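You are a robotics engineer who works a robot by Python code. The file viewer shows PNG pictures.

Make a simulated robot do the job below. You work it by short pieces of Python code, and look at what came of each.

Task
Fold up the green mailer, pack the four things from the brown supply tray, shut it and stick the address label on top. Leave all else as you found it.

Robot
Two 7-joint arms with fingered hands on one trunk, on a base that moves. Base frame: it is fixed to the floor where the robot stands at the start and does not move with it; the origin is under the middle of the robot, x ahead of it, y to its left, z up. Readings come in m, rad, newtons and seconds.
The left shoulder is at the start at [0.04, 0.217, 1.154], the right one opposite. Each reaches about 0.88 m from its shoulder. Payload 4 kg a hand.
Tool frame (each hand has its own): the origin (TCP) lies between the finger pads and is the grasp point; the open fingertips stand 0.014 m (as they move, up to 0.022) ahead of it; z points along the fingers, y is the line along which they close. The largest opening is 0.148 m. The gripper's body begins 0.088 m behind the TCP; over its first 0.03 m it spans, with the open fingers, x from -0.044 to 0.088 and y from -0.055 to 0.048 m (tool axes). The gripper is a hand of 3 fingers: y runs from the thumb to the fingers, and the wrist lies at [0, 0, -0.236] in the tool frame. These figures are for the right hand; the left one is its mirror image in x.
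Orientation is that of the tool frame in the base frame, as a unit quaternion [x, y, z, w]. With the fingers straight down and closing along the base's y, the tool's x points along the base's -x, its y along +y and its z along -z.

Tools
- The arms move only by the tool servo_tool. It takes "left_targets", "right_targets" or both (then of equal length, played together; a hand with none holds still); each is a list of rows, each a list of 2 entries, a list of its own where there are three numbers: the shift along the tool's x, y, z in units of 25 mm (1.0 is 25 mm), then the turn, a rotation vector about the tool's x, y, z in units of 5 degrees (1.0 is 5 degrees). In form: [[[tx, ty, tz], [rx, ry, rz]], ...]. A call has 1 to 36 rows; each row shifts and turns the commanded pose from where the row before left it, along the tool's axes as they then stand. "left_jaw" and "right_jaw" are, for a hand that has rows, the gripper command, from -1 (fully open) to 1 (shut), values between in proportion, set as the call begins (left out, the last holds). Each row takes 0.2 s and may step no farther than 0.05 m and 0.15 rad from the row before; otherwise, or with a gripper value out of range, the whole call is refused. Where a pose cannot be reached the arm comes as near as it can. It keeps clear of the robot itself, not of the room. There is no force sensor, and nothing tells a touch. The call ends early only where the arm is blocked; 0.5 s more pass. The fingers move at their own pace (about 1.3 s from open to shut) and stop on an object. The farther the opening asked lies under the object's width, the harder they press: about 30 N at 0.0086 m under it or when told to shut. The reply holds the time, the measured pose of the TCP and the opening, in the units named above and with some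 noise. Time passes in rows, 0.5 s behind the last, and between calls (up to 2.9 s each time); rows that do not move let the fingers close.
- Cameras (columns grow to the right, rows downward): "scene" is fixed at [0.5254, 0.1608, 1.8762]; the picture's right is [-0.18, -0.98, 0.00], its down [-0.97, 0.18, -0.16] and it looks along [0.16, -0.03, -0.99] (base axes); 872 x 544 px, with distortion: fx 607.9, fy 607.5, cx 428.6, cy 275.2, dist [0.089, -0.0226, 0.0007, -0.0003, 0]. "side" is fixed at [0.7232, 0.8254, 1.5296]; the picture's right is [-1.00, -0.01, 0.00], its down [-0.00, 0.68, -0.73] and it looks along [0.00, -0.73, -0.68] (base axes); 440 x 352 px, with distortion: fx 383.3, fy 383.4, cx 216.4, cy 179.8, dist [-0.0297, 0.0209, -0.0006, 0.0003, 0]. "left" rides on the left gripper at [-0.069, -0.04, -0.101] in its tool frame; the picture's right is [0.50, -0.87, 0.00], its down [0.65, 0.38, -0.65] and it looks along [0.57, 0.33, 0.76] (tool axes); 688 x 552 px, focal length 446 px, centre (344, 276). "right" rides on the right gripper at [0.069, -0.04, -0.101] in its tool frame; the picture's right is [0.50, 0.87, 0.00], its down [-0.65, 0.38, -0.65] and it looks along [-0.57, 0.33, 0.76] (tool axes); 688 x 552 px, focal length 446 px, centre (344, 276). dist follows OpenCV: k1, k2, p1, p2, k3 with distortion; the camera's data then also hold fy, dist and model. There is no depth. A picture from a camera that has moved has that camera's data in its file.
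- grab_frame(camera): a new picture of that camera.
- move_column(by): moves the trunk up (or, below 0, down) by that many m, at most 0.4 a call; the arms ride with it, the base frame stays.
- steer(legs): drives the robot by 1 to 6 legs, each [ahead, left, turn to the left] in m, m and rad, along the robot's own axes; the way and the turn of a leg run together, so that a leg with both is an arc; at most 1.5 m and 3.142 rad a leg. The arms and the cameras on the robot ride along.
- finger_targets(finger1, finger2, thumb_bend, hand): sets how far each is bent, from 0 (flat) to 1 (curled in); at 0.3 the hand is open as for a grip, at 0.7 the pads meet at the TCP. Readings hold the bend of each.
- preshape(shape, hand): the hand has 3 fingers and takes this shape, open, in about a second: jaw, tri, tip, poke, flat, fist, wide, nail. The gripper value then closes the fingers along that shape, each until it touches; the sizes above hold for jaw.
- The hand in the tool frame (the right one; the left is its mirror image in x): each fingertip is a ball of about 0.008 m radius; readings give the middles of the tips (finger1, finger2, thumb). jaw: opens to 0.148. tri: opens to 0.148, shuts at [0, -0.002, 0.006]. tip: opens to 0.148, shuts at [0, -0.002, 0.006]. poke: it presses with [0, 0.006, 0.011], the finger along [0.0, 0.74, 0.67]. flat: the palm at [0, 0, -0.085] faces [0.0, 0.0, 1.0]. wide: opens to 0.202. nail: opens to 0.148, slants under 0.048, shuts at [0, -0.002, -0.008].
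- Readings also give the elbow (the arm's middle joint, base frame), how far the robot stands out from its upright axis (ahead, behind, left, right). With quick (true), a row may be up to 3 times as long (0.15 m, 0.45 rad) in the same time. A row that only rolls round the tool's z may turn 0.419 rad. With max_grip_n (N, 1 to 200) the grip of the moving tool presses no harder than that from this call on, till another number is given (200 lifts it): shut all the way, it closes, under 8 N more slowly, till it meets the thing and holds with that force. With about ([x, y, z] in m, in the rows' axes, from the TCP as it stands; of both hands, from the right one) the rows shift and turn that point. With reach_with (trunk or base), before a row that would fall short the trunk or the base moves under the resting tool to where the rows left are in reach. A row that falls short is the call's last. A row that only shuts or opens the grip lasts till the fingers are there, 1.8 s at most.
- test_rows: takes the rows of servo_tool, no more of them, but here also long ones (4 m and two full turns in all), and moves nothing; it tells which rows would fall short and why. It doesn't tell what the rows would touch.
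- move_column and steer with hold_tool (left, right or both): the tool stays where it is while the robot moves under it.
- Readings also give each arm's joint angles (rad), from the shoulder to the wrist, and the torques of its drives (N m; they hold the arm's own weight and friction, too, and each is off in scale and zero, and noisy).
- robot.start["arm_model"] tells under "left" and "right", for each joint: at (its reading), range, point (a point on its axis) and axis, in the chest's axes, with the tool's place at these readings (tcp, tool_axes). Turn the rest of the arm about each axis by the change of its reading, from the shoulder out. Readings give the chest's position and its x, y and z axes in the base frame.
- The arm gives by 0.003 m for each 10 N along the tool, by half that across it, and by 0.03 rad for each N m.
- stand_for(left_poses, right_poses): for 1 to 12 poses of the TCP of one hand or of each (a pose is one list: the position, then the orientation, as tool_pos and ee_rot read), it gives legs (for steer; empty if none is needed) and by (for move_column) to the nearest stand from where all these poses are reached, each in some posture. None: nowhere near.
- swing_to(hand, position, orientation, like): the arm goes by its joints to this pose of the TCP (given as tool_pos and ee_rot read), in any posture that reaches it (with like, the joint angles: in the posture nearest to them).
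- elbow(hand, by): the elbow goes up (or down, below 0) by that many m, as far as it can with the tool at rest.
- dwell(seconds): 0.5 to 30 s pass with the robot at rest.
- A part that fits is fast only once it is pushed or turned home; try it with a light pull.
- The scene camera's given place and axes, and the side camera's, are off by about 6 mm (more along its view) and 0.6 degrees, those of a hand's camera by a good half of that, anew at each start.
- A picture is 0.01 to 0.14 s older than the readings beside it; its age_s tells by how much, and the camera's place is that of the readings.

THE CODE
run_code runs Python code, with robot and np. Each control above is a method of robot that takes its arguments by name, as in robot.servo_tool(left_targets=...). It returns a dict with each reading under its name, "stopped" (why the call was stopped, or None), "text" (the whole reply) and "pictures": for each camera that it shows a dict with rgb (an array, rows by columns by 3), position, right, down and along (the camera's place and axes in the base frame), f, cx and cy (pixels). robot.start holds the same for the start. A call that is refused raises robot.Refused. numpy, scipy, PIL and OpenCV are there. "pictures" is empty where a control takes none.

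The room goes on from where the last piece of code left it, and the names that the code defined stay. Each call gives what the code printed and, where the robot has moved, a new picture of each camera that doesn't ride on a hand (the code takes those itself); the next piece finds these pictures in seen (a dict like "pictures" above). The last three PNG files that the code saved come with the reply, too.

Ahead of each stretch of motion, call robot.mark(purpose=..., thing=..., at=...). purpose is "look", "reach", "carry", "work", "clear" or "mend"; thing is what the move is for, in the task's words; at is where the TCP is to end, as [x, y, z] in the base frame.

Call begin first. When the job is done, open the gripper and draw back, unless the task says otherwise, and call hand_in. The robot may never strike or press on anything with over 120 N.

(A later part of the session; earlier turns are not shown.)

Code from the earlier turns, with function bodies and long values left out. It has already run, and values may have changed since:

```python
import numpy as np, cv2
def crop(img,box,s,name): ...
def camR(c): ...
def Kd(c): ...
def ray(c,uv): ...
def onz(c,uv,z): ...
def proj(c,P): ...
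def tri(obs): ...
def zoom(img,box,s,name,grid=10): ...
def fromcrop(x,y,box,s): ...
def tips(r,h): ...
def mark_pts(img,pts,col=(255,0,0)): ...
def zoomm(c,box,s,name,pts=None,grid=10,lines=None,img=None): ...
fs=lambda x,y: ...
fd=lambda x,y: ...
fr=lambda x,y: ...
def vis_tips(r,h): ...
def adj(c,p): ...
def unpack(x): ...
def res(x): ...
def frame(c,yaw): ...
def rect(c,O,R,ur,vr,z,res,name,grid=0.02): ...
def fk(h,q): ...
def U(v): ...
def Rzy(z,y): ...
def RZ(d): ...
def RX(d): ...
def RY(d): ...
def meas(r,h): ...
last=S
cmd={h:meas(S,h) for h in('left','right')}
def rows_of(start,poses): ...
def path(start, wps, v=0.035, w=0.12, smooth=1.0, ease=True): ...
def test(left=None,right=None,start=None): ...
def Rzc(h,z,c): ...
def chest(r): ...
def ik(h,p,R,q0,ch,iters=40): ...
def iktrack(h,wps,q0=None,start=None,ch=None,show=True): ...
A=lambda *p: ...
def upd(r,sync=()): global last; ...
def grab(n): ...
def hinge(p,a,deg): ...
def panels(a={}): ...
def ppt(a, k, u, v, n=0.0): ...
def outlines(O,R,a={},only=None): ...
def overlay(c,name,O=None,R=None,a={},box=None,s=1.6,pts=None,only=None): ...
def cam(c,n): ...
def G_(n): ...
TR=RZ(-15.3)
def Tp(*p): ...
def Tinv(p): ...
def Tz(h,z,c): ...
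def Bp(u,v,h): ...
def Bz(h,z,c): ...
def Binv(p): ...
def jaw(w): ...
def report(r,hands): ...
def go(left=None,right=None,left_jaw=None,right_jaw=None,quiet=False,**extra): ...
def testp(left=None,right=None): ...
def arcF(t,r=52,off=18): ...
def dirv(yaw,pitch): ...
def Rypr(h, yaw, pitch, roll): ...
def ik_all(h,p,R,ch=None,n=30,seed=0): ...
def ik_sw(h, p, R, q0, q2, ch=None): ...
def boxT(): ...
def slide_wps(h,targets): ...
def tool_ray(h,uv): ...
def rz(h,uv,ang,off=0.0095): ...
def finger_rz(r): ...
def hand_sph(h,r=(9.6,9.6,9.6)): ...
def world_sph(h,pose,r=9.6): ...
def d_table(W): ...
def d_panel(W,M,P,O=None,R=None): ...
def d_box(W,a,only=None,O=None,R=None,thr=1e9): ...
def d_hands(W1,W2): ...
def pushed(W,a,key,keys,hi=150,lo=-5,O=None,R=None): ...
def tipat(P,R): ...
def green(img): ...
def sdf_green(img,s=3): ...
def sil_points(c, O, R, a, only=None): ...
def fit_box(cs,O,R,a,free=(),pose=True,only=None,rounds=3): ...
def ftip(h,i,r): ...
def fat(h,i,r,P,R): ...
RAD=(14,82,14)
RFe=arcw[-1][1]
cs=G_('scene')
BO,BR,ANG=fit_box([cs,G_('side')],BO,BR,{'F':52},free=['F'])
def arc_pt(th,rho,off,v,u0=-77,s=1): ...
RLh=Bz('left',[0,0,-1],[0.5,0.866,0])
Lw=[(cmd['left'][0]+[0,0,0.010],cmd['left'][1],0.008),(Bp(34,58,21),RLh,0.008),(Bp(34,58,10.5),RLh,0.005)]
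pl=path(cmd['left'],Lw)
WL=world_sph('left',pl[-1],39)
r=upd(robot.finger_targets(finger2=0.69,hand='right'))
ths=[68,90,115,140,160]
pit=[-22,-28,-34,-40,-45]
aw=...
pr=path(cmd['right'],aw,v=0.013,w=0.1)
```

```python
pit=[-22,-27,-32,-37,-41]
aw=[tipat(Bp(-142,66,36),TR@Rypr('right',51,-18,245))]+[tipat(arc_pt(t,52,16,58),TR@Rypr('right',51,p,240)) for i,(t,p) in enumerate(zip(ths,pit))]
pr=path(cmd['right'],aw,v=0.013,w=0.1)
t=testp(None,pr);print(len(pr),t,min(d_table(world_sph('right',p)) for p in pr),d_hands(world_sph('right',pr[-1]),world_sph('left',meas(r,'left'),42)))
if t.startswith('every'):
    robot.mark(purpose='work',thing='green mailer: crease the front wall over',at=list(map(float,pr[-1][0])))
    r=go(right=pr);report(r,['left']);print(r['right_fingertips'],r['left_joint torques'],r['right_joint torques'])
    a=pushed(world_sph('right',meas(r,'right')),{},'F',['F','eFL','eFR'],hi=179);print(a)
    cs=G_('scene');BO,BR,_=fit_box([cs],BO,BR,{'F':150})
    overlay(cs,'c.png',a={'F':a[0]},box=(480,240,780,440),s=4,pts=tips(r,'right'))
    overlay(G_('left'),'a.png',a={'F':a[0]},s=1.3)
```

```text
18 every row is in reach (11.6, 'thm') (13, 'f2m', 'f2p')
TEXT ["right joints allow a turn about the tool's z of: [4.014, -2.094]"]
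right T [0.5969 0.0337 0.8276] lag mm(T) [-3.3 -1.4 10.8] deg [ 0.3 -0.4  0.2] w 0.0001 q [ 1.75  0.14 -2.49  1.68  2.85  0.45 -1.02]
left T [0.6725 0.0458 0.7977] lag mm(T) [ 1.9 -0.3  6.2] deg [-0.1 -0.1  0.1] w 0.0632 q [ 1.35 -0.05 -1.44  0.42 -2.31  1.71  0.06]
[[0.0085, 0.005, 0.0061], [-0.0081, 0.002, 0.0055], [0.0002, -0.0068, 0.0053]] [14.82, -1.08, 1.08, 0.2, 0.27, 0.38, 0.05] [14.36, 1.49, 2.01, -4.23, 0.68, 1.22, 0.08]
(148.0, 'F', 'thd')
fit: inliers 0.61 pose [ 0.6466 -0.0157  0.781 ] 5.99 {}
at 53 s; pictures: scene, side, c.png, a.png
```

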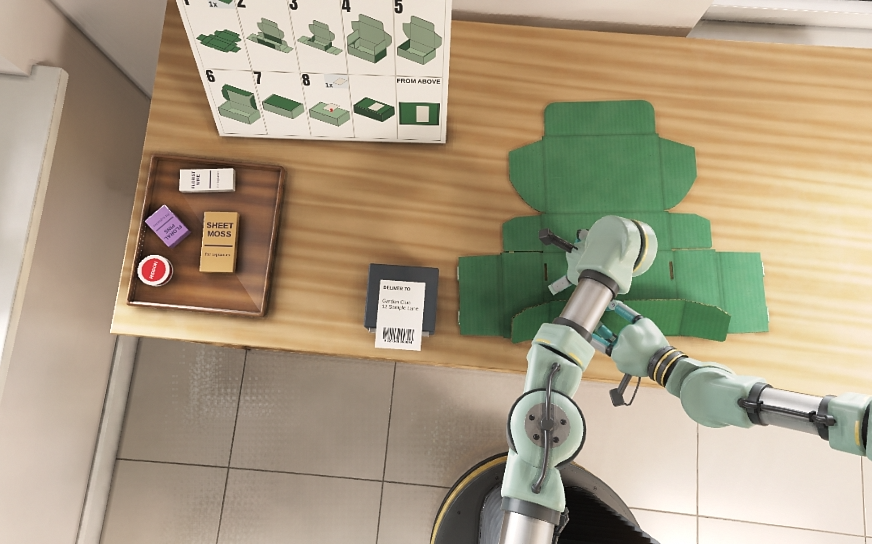

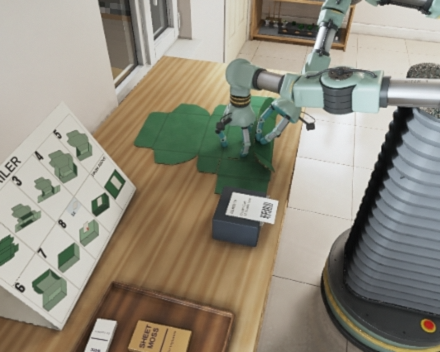

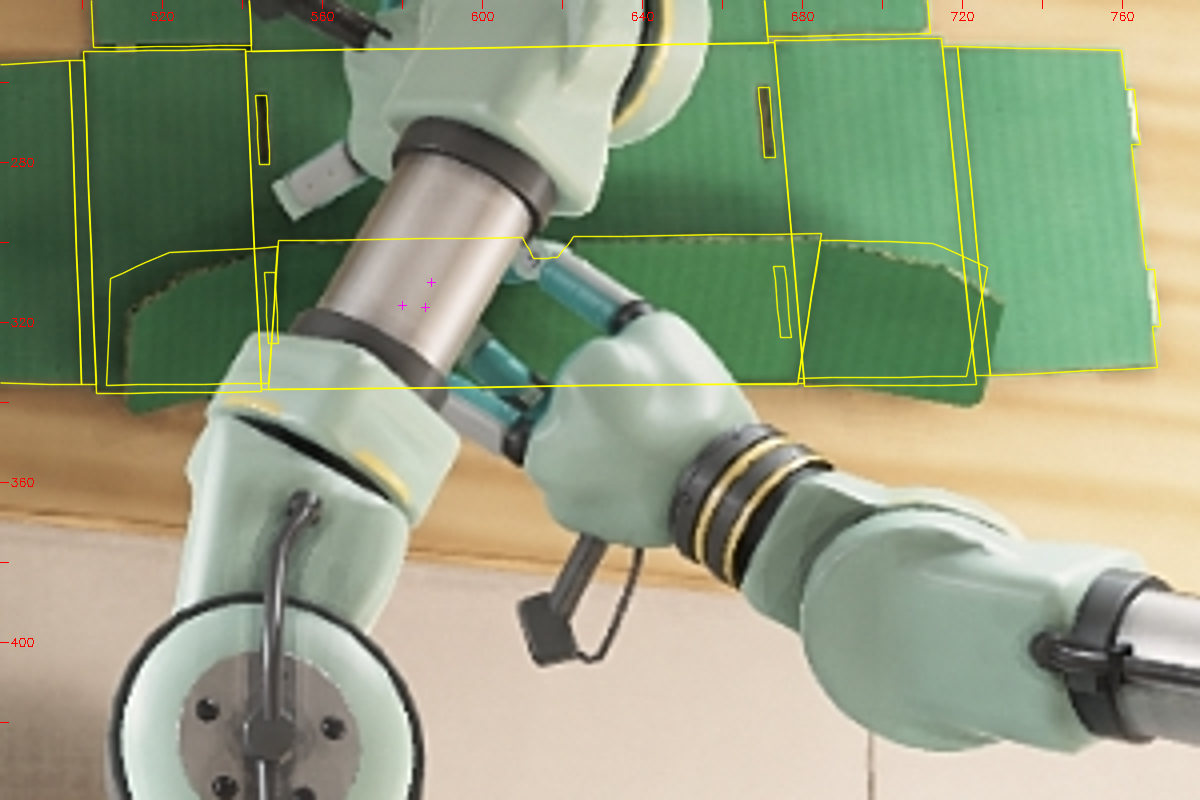

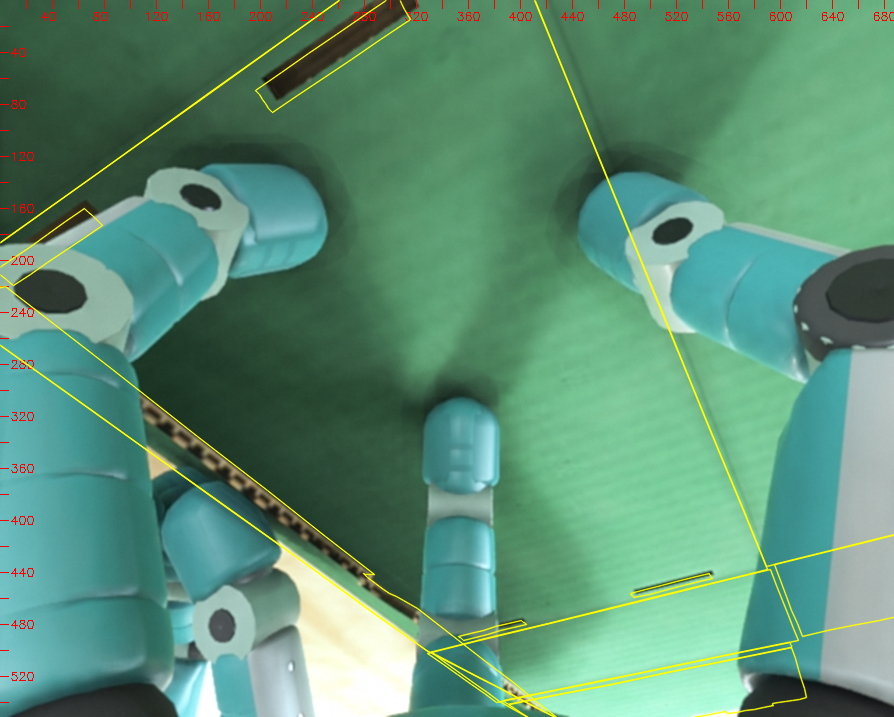

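```python
cs=G_('scene');_,_,a_=fit_box([cs],BO,BR,{'F':148,'eFL':-25,'eFR':-25},free=['eFL','eFR'],pose=False)
aw=[tipat(arc_pt(t,52,18,58),TR@Rypr('right',51,p,240)) for t,p in((140,-37),(115,-32),(90,-27),(62,-22))]
pr=path(cmd['right'],aw,v=0.016,w=0.1)
print(testp(None,pr))
r=go(right=pr);report(r,['left'])
print(pushed(world_sph('right',meas(r,'right')),{},'F',['F','eFL','eFR'],hi=179))
cs=G_('scene');BO,BR,ANG=fit_box([cs,G_('side')],BO,BR,{'F':75},free=['F','eFL','eFR'])
overlay(cs,'c.png',a=ANG,box=(480,240,780,440),s=4,pts=tips(r,'right'))
overlay(G_('right'),'a.png',a=ANG,s=1.3)
```

```text
fit: inliers 0.64 pose [ 0.6466 -0.0157  0.781 ] 5.99 {'eFL': -22.6, 'eFR': -24.4}
every row is in reach
TEXT ["right joints allow a turn about the tool's z of: [5.061, -1.92]"]
right T [0.5186 0.0231 0.8224] lag mm(T) [-1.5 -2.   2.8] deg [-0.1 -0.  -0.3] w 0.0018 q [ 1.43  0.41 -2.27  1.98  2.35  0.94 -1.33]
left T [0.6742 0.0443 0.7976] lag mm(T) [ 3.7 -1.8  6.1] deg [0.  0.  0.2] w 0.0634 q [ 1.36 -0.04 -1.45  0.45 -2.31  1.72  0.08]
(70.0, 'F', 'f2m')
fit: inliers 0.74 pose [ 0.6469 -0.0158  0.781 ] 5.98 {'F': 74.4, 'eFL': -5.2, 'eFR': -6.3}
at 55 s; pictures: scene, side, c.png, a.png
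```

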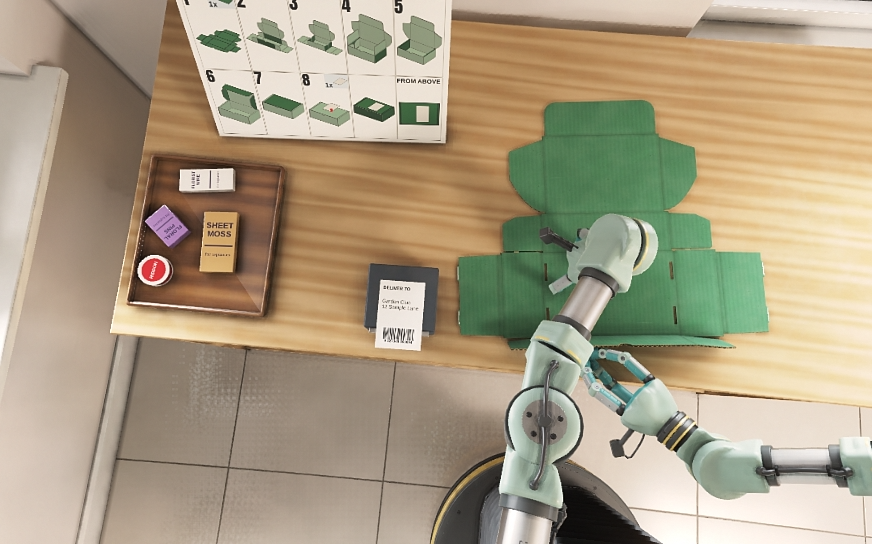

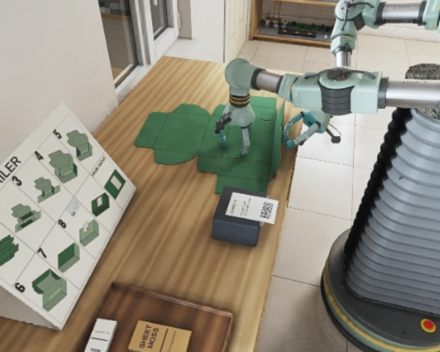

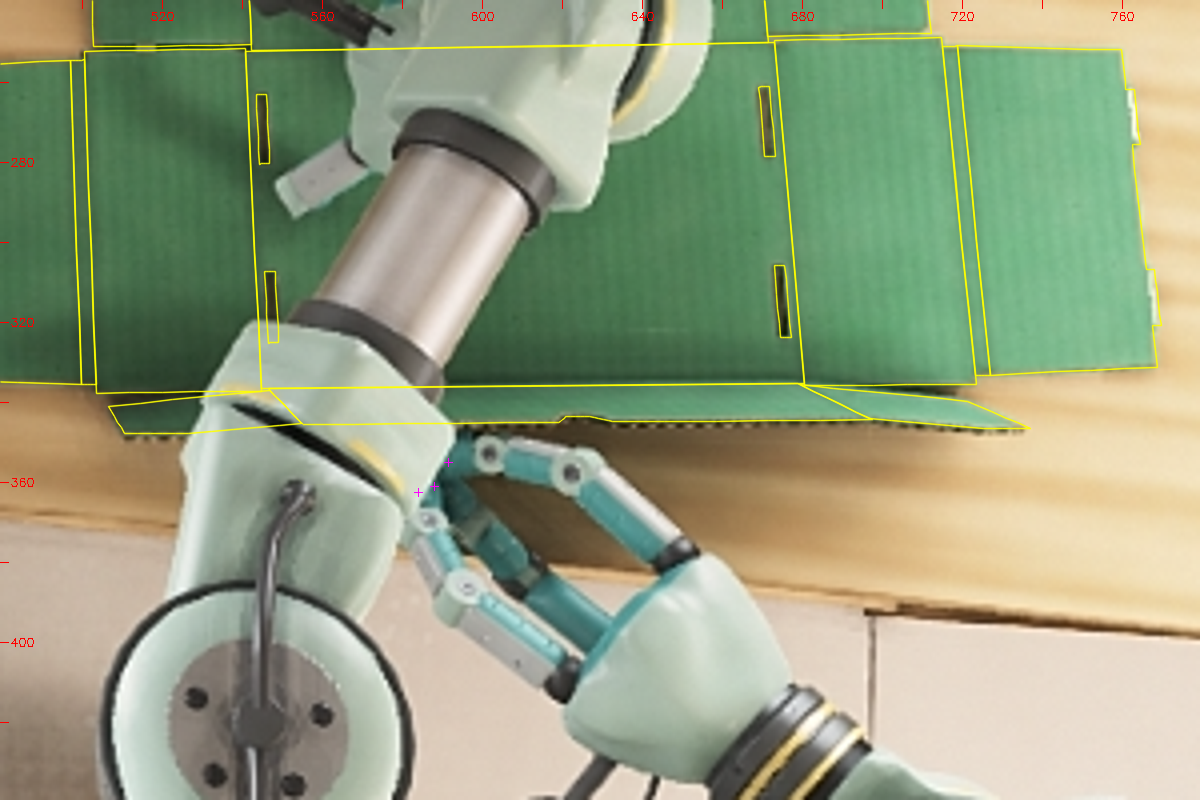

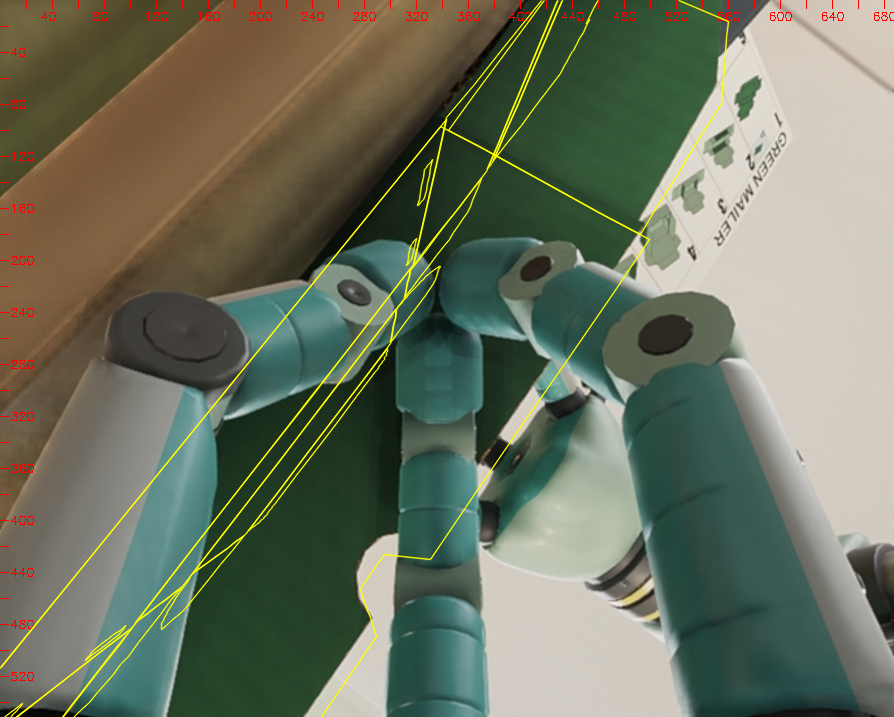

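```python
print(Binv(meas(last,'left')[0]))
WL=world_sph('left',meas(last,'left'),39)
ths=[85,110,135,155,172];vs=[55,45,25,5,-10]
for ys,pit in(([55,58,61,64,66],[-24,-30,-38,-45,-50]),([62,70,74,76,76],[-15,-22,-33,-44,-52]),([48,44,40,36,34],[-25,-30,-36,-42,-46]),([66,74,76,76,76],[-8,-15,-30,-44,-52])):
    aw=[tipat(arc_pt(t,55,16,v),TR@Rypr('right',y,p,240)) for t,p,y,v in zip(ths,pit,ys,vs)]
    pr=path(cmd['right'],aw,v=0.013,w=0.1)
    print(ys,len(pr),testp(None,pr))
    print([(d_table(world_sph('right',p))[0],pushed(world_sph('right',p),{},'F',['F','eFL','eFR'],hi=179),d_hands(world_sph('right',p),WL)[0]) for p in aw])
print([d_box(WL,{'F':t},['F']) for t in(150,157,165,175)])
```

```text
[33.4533 56.8747 16.6   ]
[55, 58, 61, 64, 66] 12 every row is in reach
[(24.1, (90.0, 'F', 'f2d'), 76), (34.1, (112.0, 'F', 'f2d'), 49), (32.8, (135.0, 'F', 'f2d'), 20), (21.9, (156.0, 'F', 'thd'), 4), (8.4, (174.0, 'F', 'thd'), 11)]
[62, 70, 74, 76, 76] 12 every row is in reach
[(15.2, (91.0, 'F', 'f2d'), 73), (25.8, (113.0, 'F', 'f2d'), 44), (30.3, (136.0, 'F', 'thd'), 17), (21.8, (157.0, 'F', 'thd'), 1), (8.7, (174.0, 'F', 'thd'), 7)]
[48, 44, 40, 36, 34] 12 right hand would fall short: row 10, 12 (row 10: joint 3, 5 at its end (1 is at the shoulder); short by 0.012 m and 0.07 rad; another posture of the arm reaches the last pose; with reach_with the robot looks for a place from which the rows are in reach)
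[(25.1, (89.0, 'F', 'f2d'), 79), (34.1, (111.0, 'F', 'f2d'), 54), (31.8, (133.0, 'F', 'f2d'), 26), (21.6, (155.0, 'F', 'thd'), 13), (7.8, (174.0, 'F', 'thd'), 16)]
[66, 74, 76, 76, 76] 14 every row is in reach
[(8.8, (92.0, 'F', 'f2m'), 71), (19.0, (113.0, 'F', 'f2d'), 42), (27.2, (136.0, 'F', 'thd'), 16), (21.8, (157.0, 'F', 'thd'), 1), (8.7, (174.0, 'F', 'thd'), 7)]
[{'F': (9.9, 'f1m')}, {'F': (7.2, 'f1d')}, {'F': (6.7, 'f1d')}, {'F': (8.1, 'f1d')}]
at 55 s; pictures: scene, side
```

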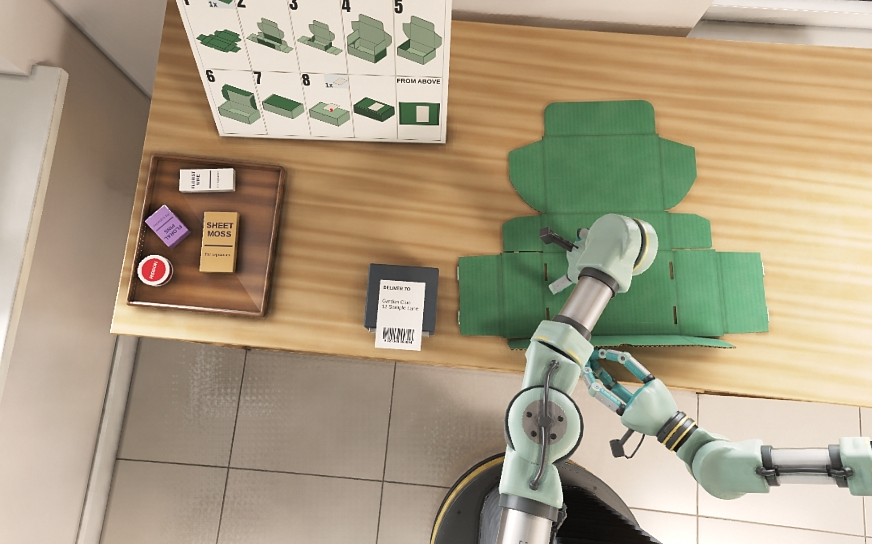

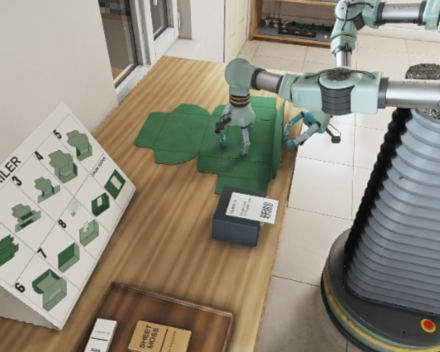

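```python
ths=[85,110,135,160,174];vs=[50,30,2,-28,-32];ys=[55,59,63,66,67];pit=[-24,-30,-38,-46,-50]
aw=[tipat(arc_pt(t,53,16,v),TR@Rypr('right',y,p,240)) for t,p,y,v in zip(ths,pit,ys,vs)]
pr=path(cmd['right'],aw[:4],v=0.013,w=0.1)
t=testp(None,pr+aw[4:]);print(len(pr),t,min(d_hands(world_sph('right',p),WL) for p in pr))
if t.startswith('every'):
    robot.mark(purpose='work',thing='green mailer: crease the front wall flat',at=list(map(float,aw[-1][0])))
    r=go(right=pr);report(r,['left']);print(r['right_fingertips'],r['right_joint torques'])
    a=pushed(world_sph('right',meas(r,'right')),{},'F',['F','eFL','eFR'],hi=179);print(a)
    cs=G_('scene');BO,BR,a_=fit_box([cs],BO,BR,{'F':a[0],'eFL':-30,'eFR':-30},free=['eFL','eFR'])
    overlay(cs,'c.png',a=a_,box=(480,240,780,440),s=4,pts=tips(r,'right'))
    overlay(G_('left'),'a.png',a=a_,s=1.3)
```

```text
12 every row is in reach (21, 'f2d', 'f2m')
TEXT ["right joints allow a turn about the tool's z of: [4.014, -2.793]"]
right T [ 0.6135 -0.0487  0.827 ] lag mm(T) [-2.   2.4  9.5] deg [ 0.5 -0.2  0.2] w 0.0001 q [ 1.65  0.43 -2.28  1.51  2.42 -0.2  -0.71]
left T [0.6734 0.0434 0.7981] lag mm(T) [ 2.9 -2.6  6.6] deg [-0.3 -0.1  0.3] w 0.0617 q [ 1.35 -0.05 -1.44  0.43 -2.31  1.71  0.07]
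[[0.0095, 0.0061, 0.0063], [-0.0045, 0.0068, 0.0063], [0.0001, -0.0053, 0.0043]] [14.75, 2.76, 0.55, -4.04, -0.38, 0.4, 0.11]
(151.0, 'F', 'thd')
fit: inliers 0.65 pose [ 0.6515 -0.0174  0.781 ] 7.93 {'eFL': -25.0, 'eFR': 3.1}
at 58 s; pictures: scene, side, c.png, a.png
```

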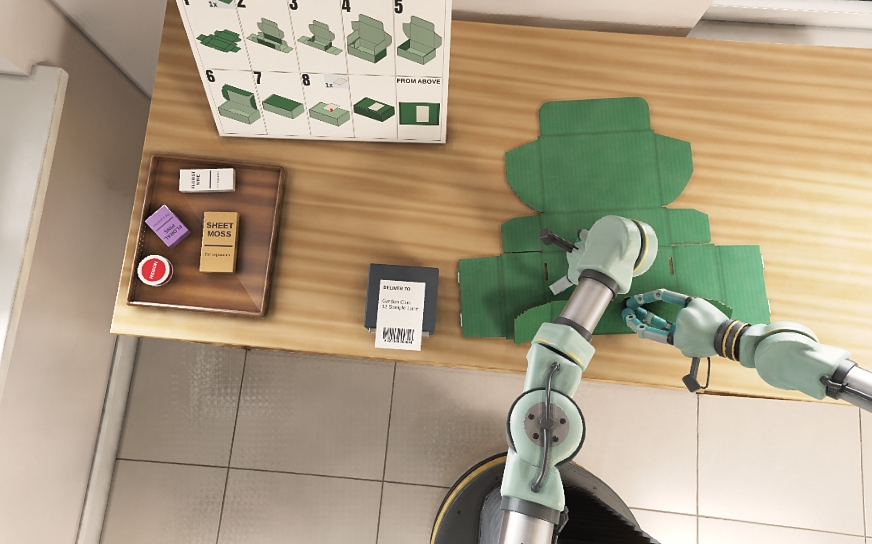

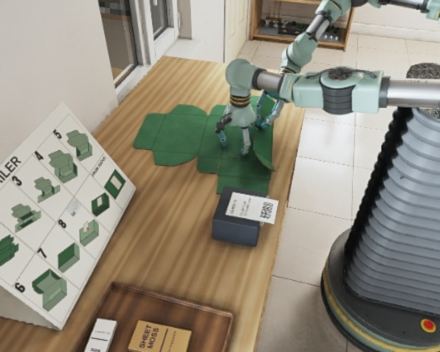

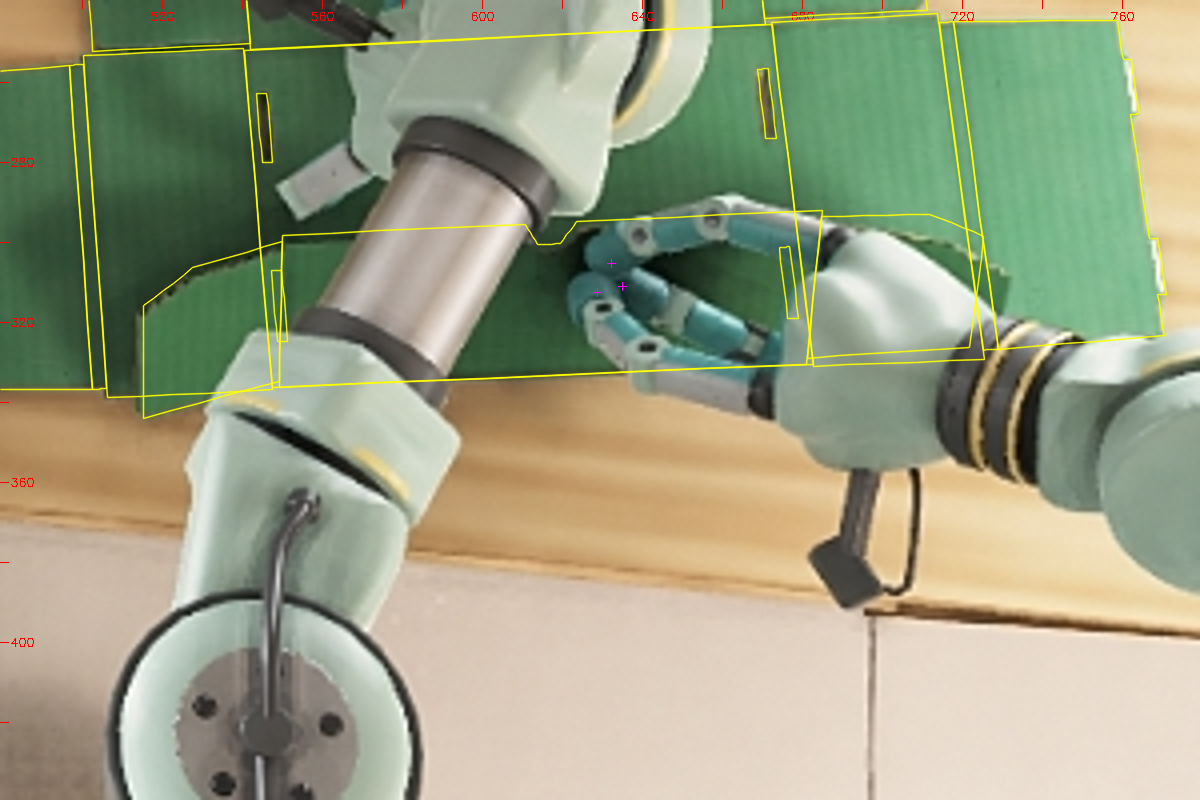

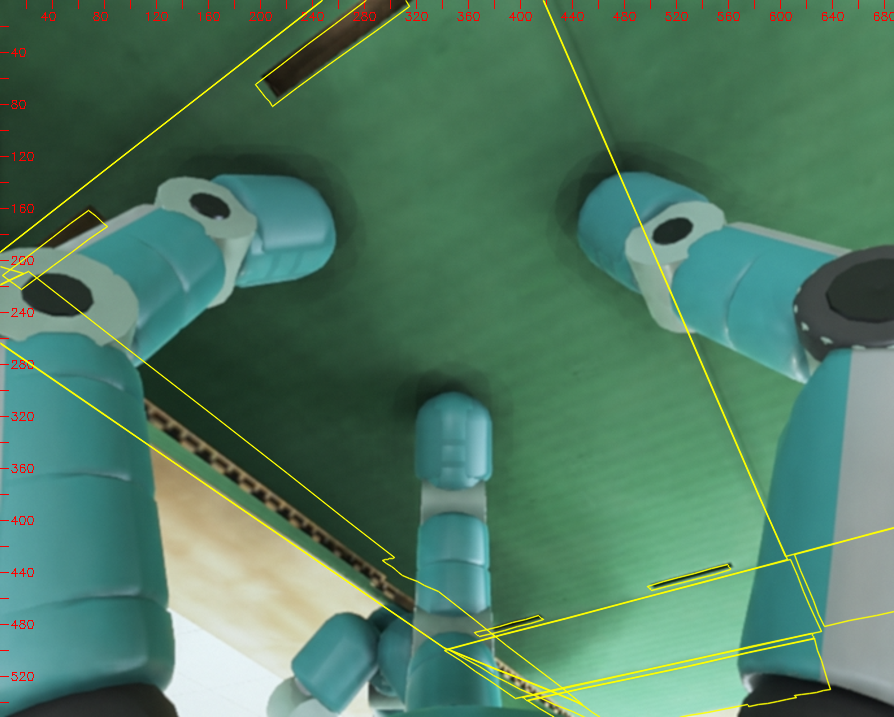

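```python
O2,R2=Tp(0.530,-0.03,0.781),TR@RZ(-75)
def B2(u,v,h): return O2+R2@np.array([u,v,h])/1000
def barc(th,rho,off,v,f=None):
    t=np.radians(th);return (f or B2)(77+rho*np.cos(t)+off*np.sin(t),v,rho*np.sin(t)-off*np.cos(t)-1.3)
BK=['B','lid','T','eBR','eBL','wR','wL']
plan=[(-15,60,-97,40,20,240),(5,60,-97,40,20,240),(25,60,-92,43,15,228),(45,60,-80,47,5,210),(65,60,-62,52,-6,190),(85,60,-45,56,-16,172),(105,58,-30,58,-25,160),(125,57,-20,58,-34,150),(146,56,-15,58,-42,145)]
bw=[tipat(barc(t,rho,17,v),TR@Rypr('right',y,p,ro)) for t,rho,v,y,p,ro in plan]
for pl_,ps in zip(plan,bw):
    W=world_sph('right',ps);pa=pushed(W,{},'B',BK,hi=170,lo=-20,O=O2,R=R2)
    print(pl_[0],np.round(Tinv(ps[0]),3),d_table(W),pa,d_box(W,{'B':pa[0] if pa else 0,'F':80},None,O2,R2,thr=12))
rel=[tipat(arc_pt(t,53,18,v),TR@Rypr('right',y,p,240)) for t,p,y,v in((135,-40,64,-30),(105,-30,60,-34),(70,-22,56,-40))]
Rw=rel+[(Tp(0.46,-0.11,0.815),TR@Rypr('right',52,-12,240),0.035),(Tp(0.43,-0.16,0.76),TR@Rypr('right',46,4,240),0.035),(bw[0][0]+Tp(-0.008,0,-0.008),bw[0][1],0.03)]
pr=path(cmd['right'],Rw,v=0.018,w=0.11)
print(len(pr),testp(None,pr+bw[1:]));print([d_table(world_sph('right',p))[0] for p in pr]);print([d_box(world_sph('right',p),{'F':72},thr=6) for p in pr[5:]])
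```

```text
-15 [ 0.465 -0.185  0.746] (9.4, 'f2d') (-8.0, 'wR', 'f2m') {'B': (5.1, 'f2d'), 'lid': (3.0, 'f2m'), 'eBR': (8.6, 'f1d'), 'wR': (0.5, 'f2m')}
5 [ 0.467 -0.193  0.766] (7.4, 'f2d') (7.0, 'eBR', 'f1d') {'B': (1.2, 'f1d'), 'lid': (4.3, 'f2d'), 'eBR': (0.6, 'f1d'), 'wR': (5.4, 'f2d')}
25 [ 0.472 -0.192  0.788] (3.6, 'thd') (28.0, 'eBR', 'f1d') {'B': (0.8, 'f1d'), 'lid': (6.9, 'f2d'), 'eBR': (0.4, 'f1d'), 'wR': (11.4, 'f2d')}
45 [ 0.482 -0.182  0.81 ] (2.1, 'thm') (48.0, 'B', 'f1d') {'B': (0.8, 'f1d'), 'lid': (6.8, 'f2d'), 'eBR': (1.3, 'f1m')}
65 [ 0.497 -0.165  0.828] (16.1, 'thm') (65.0, 'B', 'f1d') {'B': (0.2, 'f1d'), 'lid': (2.5, 'f2d'), 'eBR': (5.0, 'f1m')}
85 [ 0.509 -0.143  0.84 ] (30.0, 'cam') (84.0, 'B', 'f1d') {'B': (0.2, 'f1d'), 'lid': (1.0, 'f2d')}
105 [ 0.518 -0.118  0.843] (25.1, 'cam') (104.0, 'B', 'f1d') {'B': (0.3, 'f1d'), 'lid': (2.4, 'f2d')}
125 [ 0.523 -0.096  0.84 ] (39.8, 'f1d') (124.0, 'B', 'f1d') {'B': (0.1, 'f1d'), 'lid': (3.9, 'f2d')}
146 [ 0.523 -0.077  0.829] (30.0, 'f1d') (146.0, 'B', 'f1d') {'B': (0.4, 'f1d'), 'lid': (7.6, 'f2d')}
14 every row is in reach
[23.8, 33.3, 34.2, 27.6, 17.1, 8.2, 13.0, 26.3, 29.8, 34.5, 39.9, 31.4, 22.0, 17.4]
[{}, {}, {}, {}, {}, {}, {}, {}, {}]
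at 58 s; pictures: scene, side
```

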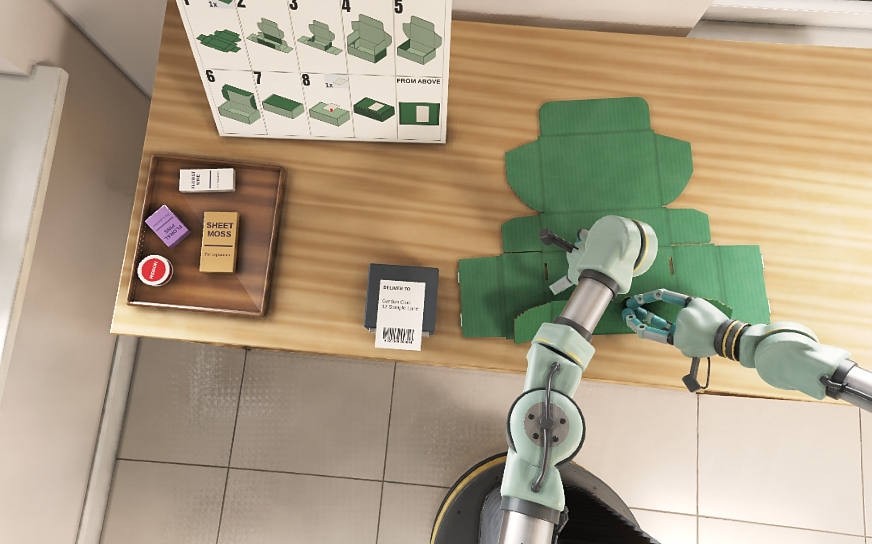

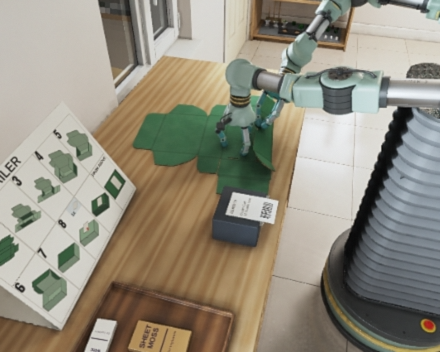

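```python
Rw=rel+[(Tp(0.455,-0.11,0.82),TR@Rypr('right',52,-12,240),0.035),(Tp(0.43,-0.16,0.76),TR@Rypr('right',46,4,240),0.035),(bw[0][0]+Tp(-0.010,0,-0.026),bw[0][1],0.03)]
pr=path(cmd['right'],Rw,v=0.018,w=0.11)
t=testp(None,pr);print(t)
if t.startswith('every'):
    robot.mark(purpose='clear',thing='green mailer: front wall',at=list(map(float,pr[-1][0])))
    r=go(right=pr);report(r,['left']);print(r['right_elbow'],r['right_fingertips'])
    cs=G_('scene');BO,BR,ANG=fit_box([cs,G_('side')],BO,BR,{'F':74,'eFL':-6,'eFR':-6},free=['F','eFL','eFR'])
    overlay(cs,'c.png',a=ANG,box=(480,240,780,440),s=4,pts=tips(r,'right'))
```

```text
every row is in reach
TEXT ["right joints allow a turn about the tool's z of: [4.014, -3.316]"]
right T [ 0.4549 -0.1866  0.7192] lag mm(T) [-0.6 -1.5 -0.3] deg [ 0.4 -0.2  0.2] w 0.0019 q [ 0.56  0.65 -1.87  1.19  0.65  1.71 -0.76]
left T [0.6738 0.0451 0.7989] lag mm(T) [ 3.3 -1.   7.4] deg [-0.1  0.2  0.2] w 0.0637 q [ 1.36 -0.04 -1.44  0.44 -2.31  1.72  0.07]
[0.0917, -0.478, 0.891] [[0.009, 0.0052, 0.0059], [-0.0086, 0.004, 0.0053], [-0.0004, -0.0087, 0.0055]]
fit: inliers 0.75 pose [ 0.6516 -0.0172  0.781 ] 7.88 {'F': 79.1, 'eFL': -5.6, 'eFR': -6.6}
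at 62 s; pictures: scene, side, c.png
```

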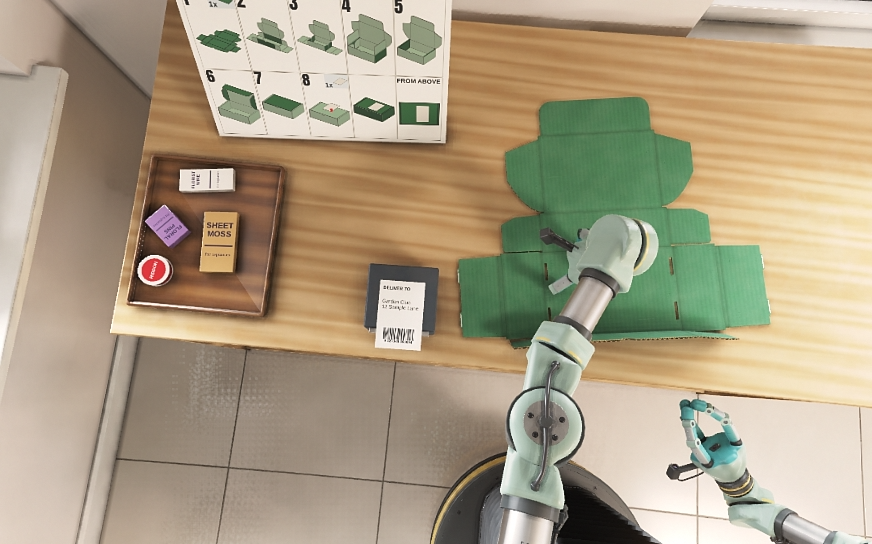

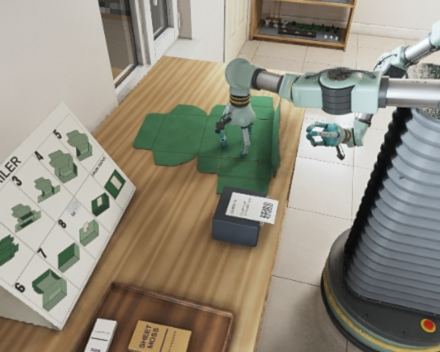

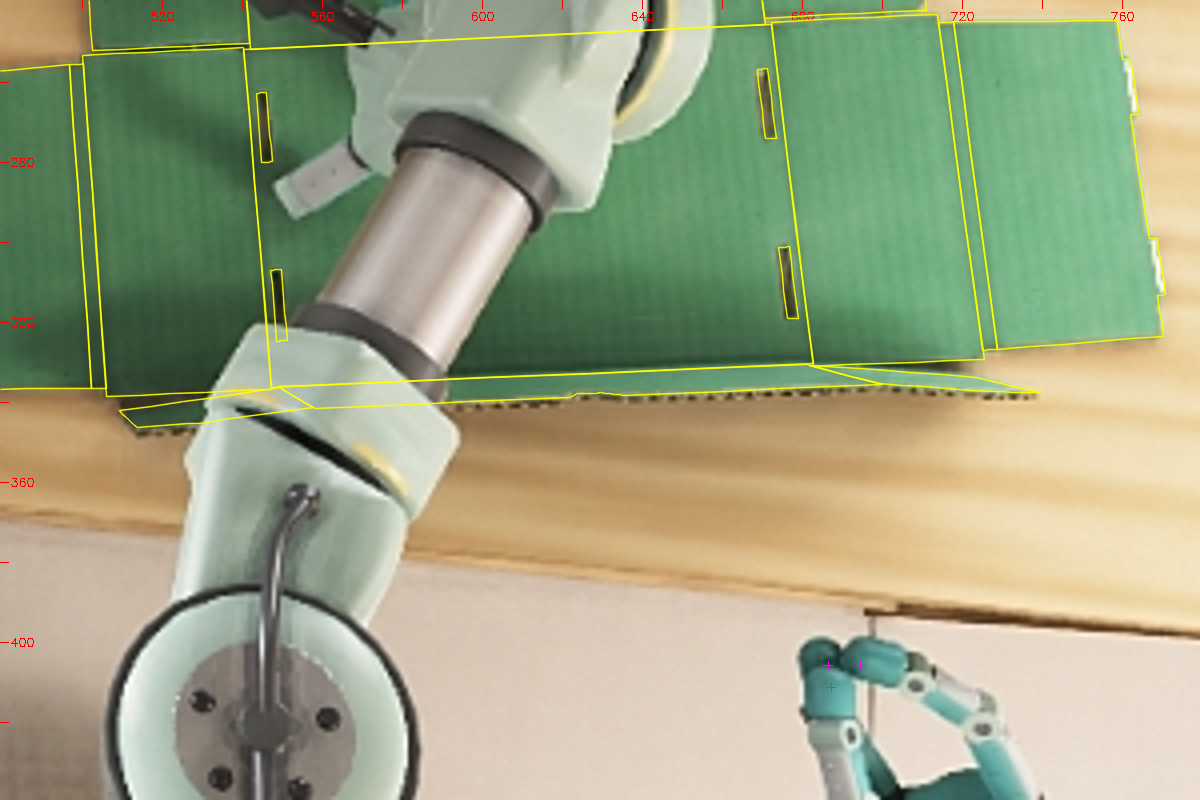

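```python
cmd['left']=(cmd['left'][0]+Tp(0.0023,-0.0010,0.0021),cmd['left'][1])
cmd['right']=(cmd['right'][0]+Tp(-0.0005,-0.0013,0.0012),cmd['right'][1])
RLh=Bz('left',[0,0,-1],[0.5,0.866,0])
Lw=[(Bp(25,52,50),RLh,0.02),(Bp(-25,25,100),RLh),(Bp(-90,0,106),RLh),(Bp(-96,0,75),RLh,0.02),(Bp(-87,0,25),RLh,0.015)]
pl=path(cmd['left'],Lw,v=0.03)
print(len(pl),testp(pl));print([d_box(world_sph('left',p,39),ANG,['F']) for p in pl])
```

```text
13 every row is in reach
[{'F': (72.7, 'f2d')}, {'F': (74.6, 'f2d')}, {'F': (67.4, 'f2d')}, {'F': (52.7, 'f1d')}, {'F': (38.6, 'f1d')}, {'F': (21.2, 'f2d')}, {'F': (18.8, 'f1d')}, {'F': (17.1, 'f1d')}, {'F': (13.0, 'f1d')}, {'F': (14.0, 'f1d')}, {'F': (14.2, 'f1d')}, {'F': (14.3, 'f1d')}, {'F': (14.0, 'f1p')}]
at 62 s; pictures: scene, side
```

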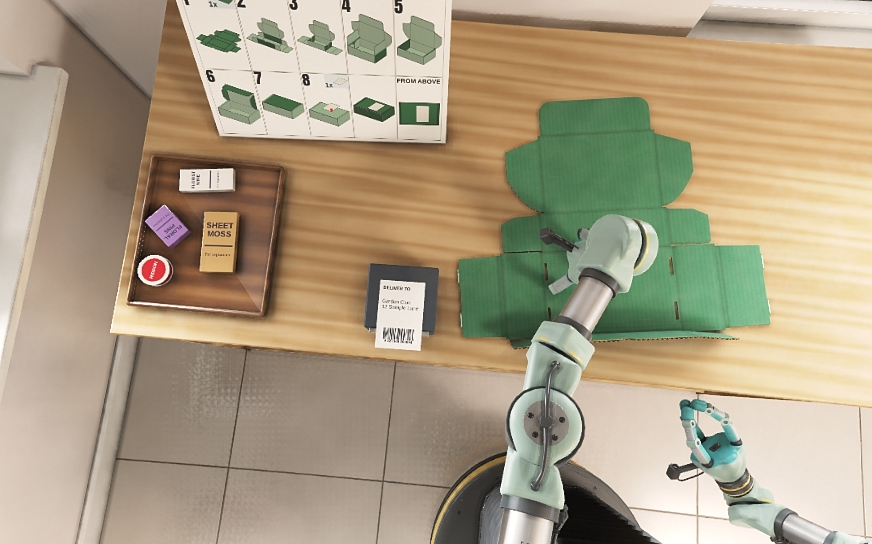

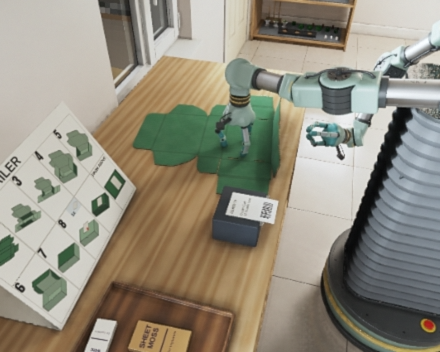

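```python
Lw[-1]=(Bp(-83,0,25),RLh,0.015)
pl=path(cmd['left'],Lw,v=0.03)
robot.mark(purpose='reach',thing='green mailer: front wall',at=list(map(float,pl[-1][0])))
r=go(left=pl)
r=go(left=[cmd['left']],left_jaw=1,max_grip_n=14)
print(r['time'],r['left_fingertips'],r['left_bend'])
cl=G_('left');overlay(cl,'a.png',a={**ANG,'F':82},s=1.5)
```

```text
TEXT ["left joints allow a turn about the tool's z of: [3.84, -2.618]"]
left T [ 0.5666 -0.0273  0.8031] lag mm(T) [-2.8  1.3 -2.9] deg [ 0.2  0.1 -0. ] w 0.0628 q [ 1.3   0.12 -1.47  1.23 -2.45  1.87  0.65]
TEXT ["left joints allow a turn about the tool's z of: [3.84, -2.618]"]
left T [ 0.5668 -0.0271  0.8035] lag mm(T) [-2.5  1.5 -2.5] deg [ 0.2  0.1 -0. ] w 0.0008 q [ 1.3   0.12 -1.47  1.23 -2.45  1.87  0.65]
68.3 [[-0.0041, 0.0028, 0.0075], [0.0068, 0.0044, 0.0054], [-0.0001, -0.0113, 0.0056]] [0.71, 0.7, 0.68]
at 68 s; pictures: scene, side, a.png
```

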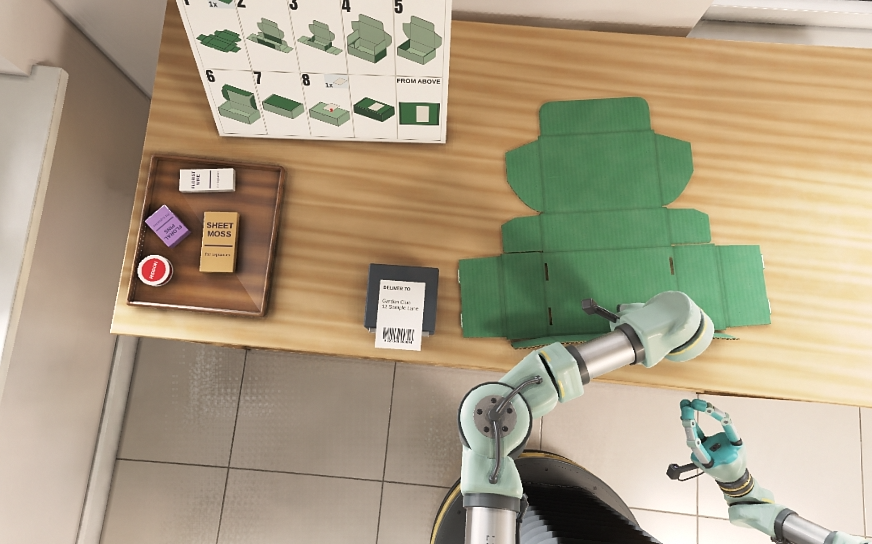

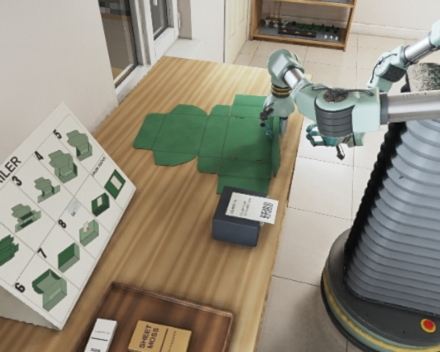

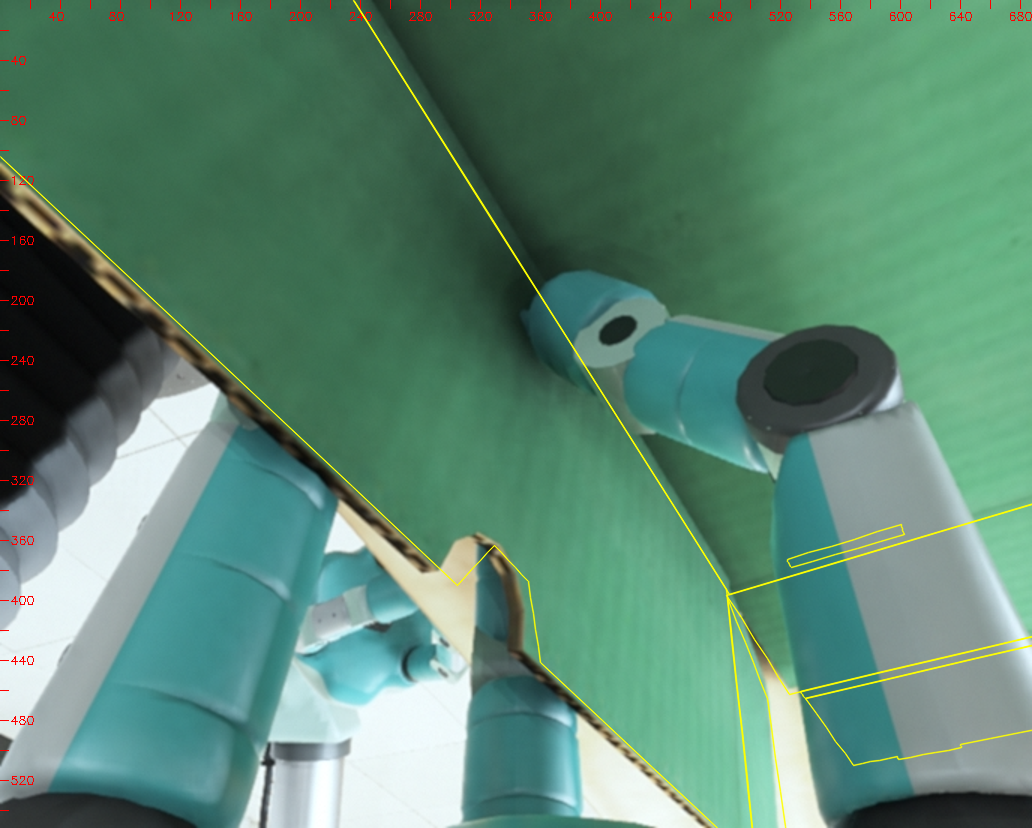

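```python
cmd['left']=(cmd['left'][0]-Tp(0.0023,-0.0010,0.0021),cmd['left'][1])
r=upd(robot.finger_targets(finger1=0.52,finger2=0.52,hand='left'));print(r['left_fingertips'],r['left_bend'])
r=upd(robot.finger_targets(thumb_bend=0.85,hand='left'));print(r['left_fingertips'],r['left_bend']);report(r,['left'])
cs=G_('scene');BO,BR,ANG=fit_box([cs,G_('side')],BO,BR,ANG,free=['F'])
cl=G_('left');overlay(cl,'a.png',a=ANG,s=1.5);print(Binv(tips(r,'left')))
```

```text
[[-0.0198, 0.0118, 0.0075], [0.0218, 0.0121, 0.0052], [-0.0001, -0.0113, 0.0056]] [0.61, 0.61, 0.69]
[[-0.0371, 0.0241, 0.0087], [0.0381, 0.0247, 0.0051], [0.0005, 0.0109, -0.0069]] [0.5, 0.5, 0.88]
left T [ 0.5654 -0.0268  0.8038] lag mm(T) [-1.7  0.8 -0.1] deg [ 0.3  0.1 -0. ] w 0.0271 q [ 1.3   0.12 -1.47  1.23 -2.45  1.87  0.65]
fit: inliers 0.58 pose [ 0.627  -0.0219  0.781 ] 7.35 {'F': 90.8}
[[-86.1725  40.0438  14.3183]
 [-86.1268 -35.1777  17.4942]
 [-72.6444   2.4709  29.7011]]
at 71 s; pictures: scene, side, a.png
```

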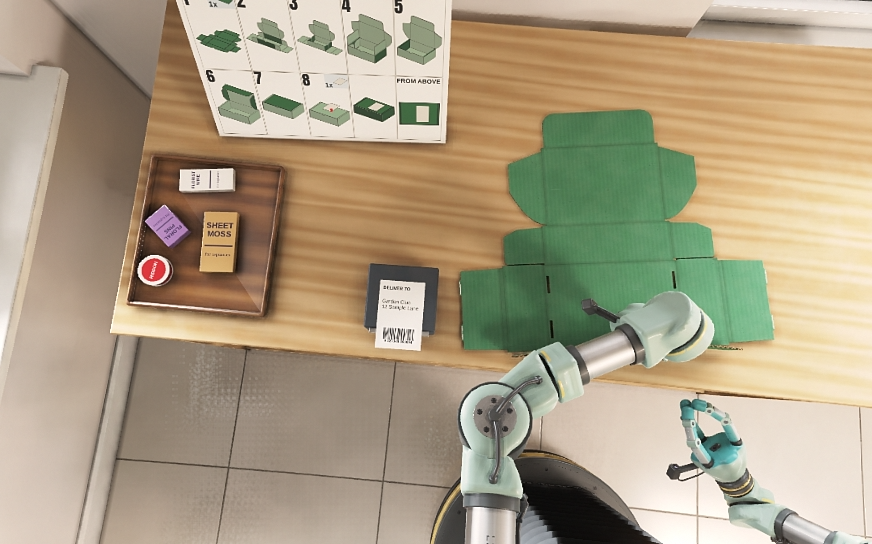

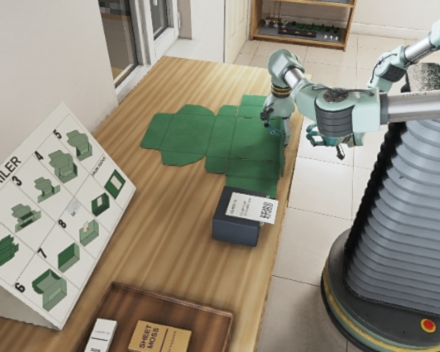

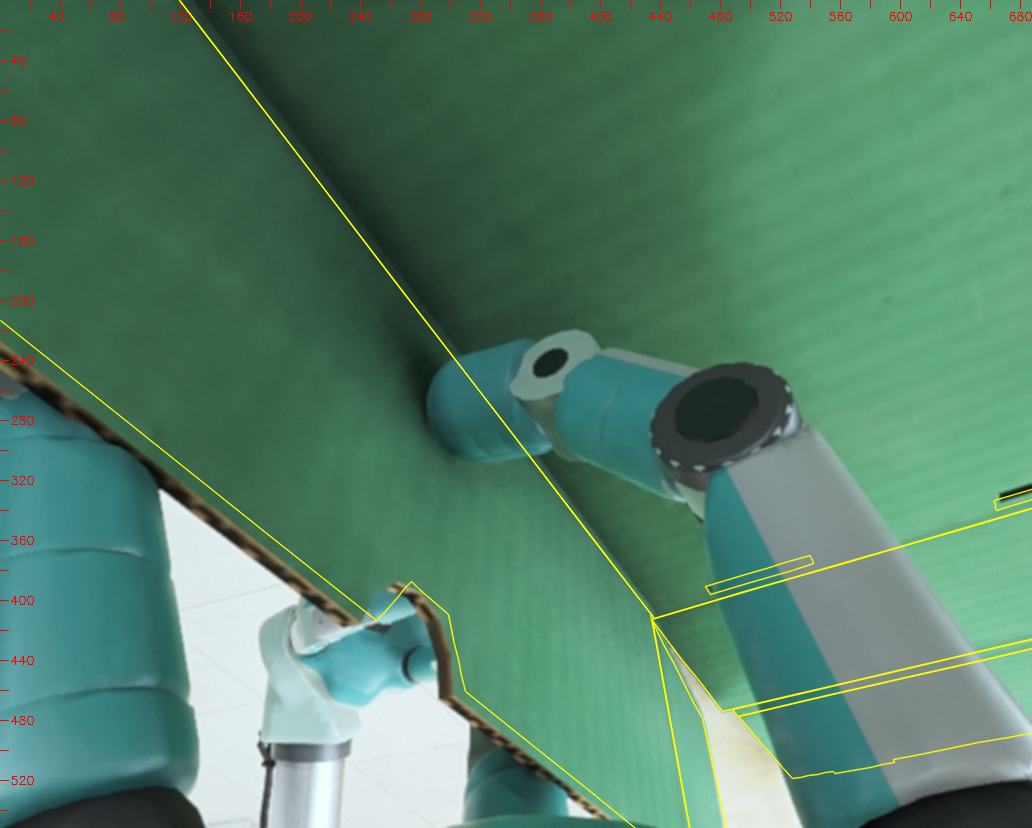

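```python
x0,y0=Tinv(BO)[:2];yw0=boxT()[1]
tg=[(x0+(0.530-x0)*s,y0+(-0.035-y0)*s,yw0+(-75-yw0)*s) for s in np.linspace(0,1,9)[1:]]
wps,O,Q=slide_wps('left',tg)
pl=path(cmd['left'],wps,v=0.02,w=0.085,smooth=2.5)
WR=world_sph('right',meas(last,'right'))
print([min(v[0] for v in d_box(WR,{'F':88,'SR':-6,'eBR':-3},None,Tp(x,y,0.781),TR@RZ(yw)).values()) for x,y,yw in tg])
t=testp(pl);print(len(pl),t)
if t.startswith('every'):
    robot.mark(purpose='carry',thing='green mailer: turn it so the back wall overhangs',at=list(map(float,pl[-1][0])))
    r=go(left=pl);print(r['left_fingertips'],r['left_bend'])
    cs=G_('scene');BO,BR,_=fit_box([cs],O,Q,ANG,rounds=4)
    overlay(cs,'a.png',a=ANG,box=(460,160,872,544),s=2.8);overlay(G_('right'),'b.png',a=ANG,s=1.3)
```

```text
[67.7, 36.7, 26.6, 27.0, 28.6, 30.4, 32.7, 38.2]
20 every row is in reach
TEXT ["left joints allow a turn about the tool's z of: [2.618, -3.84]"]
left T [0.5153 0.0252 0.8028] lag mm(T) [-1.1  1.5 -1.1] deg [ 0.1 -0.1  0. ] w 0.0242 q [ 1.42  0.32 -1.7   1.6  -2.24  1.68 -0.5 ]
[[-0.0319, 0.0239, 0.0102], [0.0371, 0.019, 0.0059], [0.0005, 0.0067, -0.0052]] [0.52, 0.52, 0.84]
fit: inliers 0.67 pose [ 0.5365 -0.0349  0.781 ] -70.24 {}
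at 76 s; pictures: scene, side, a.png, b.png
```

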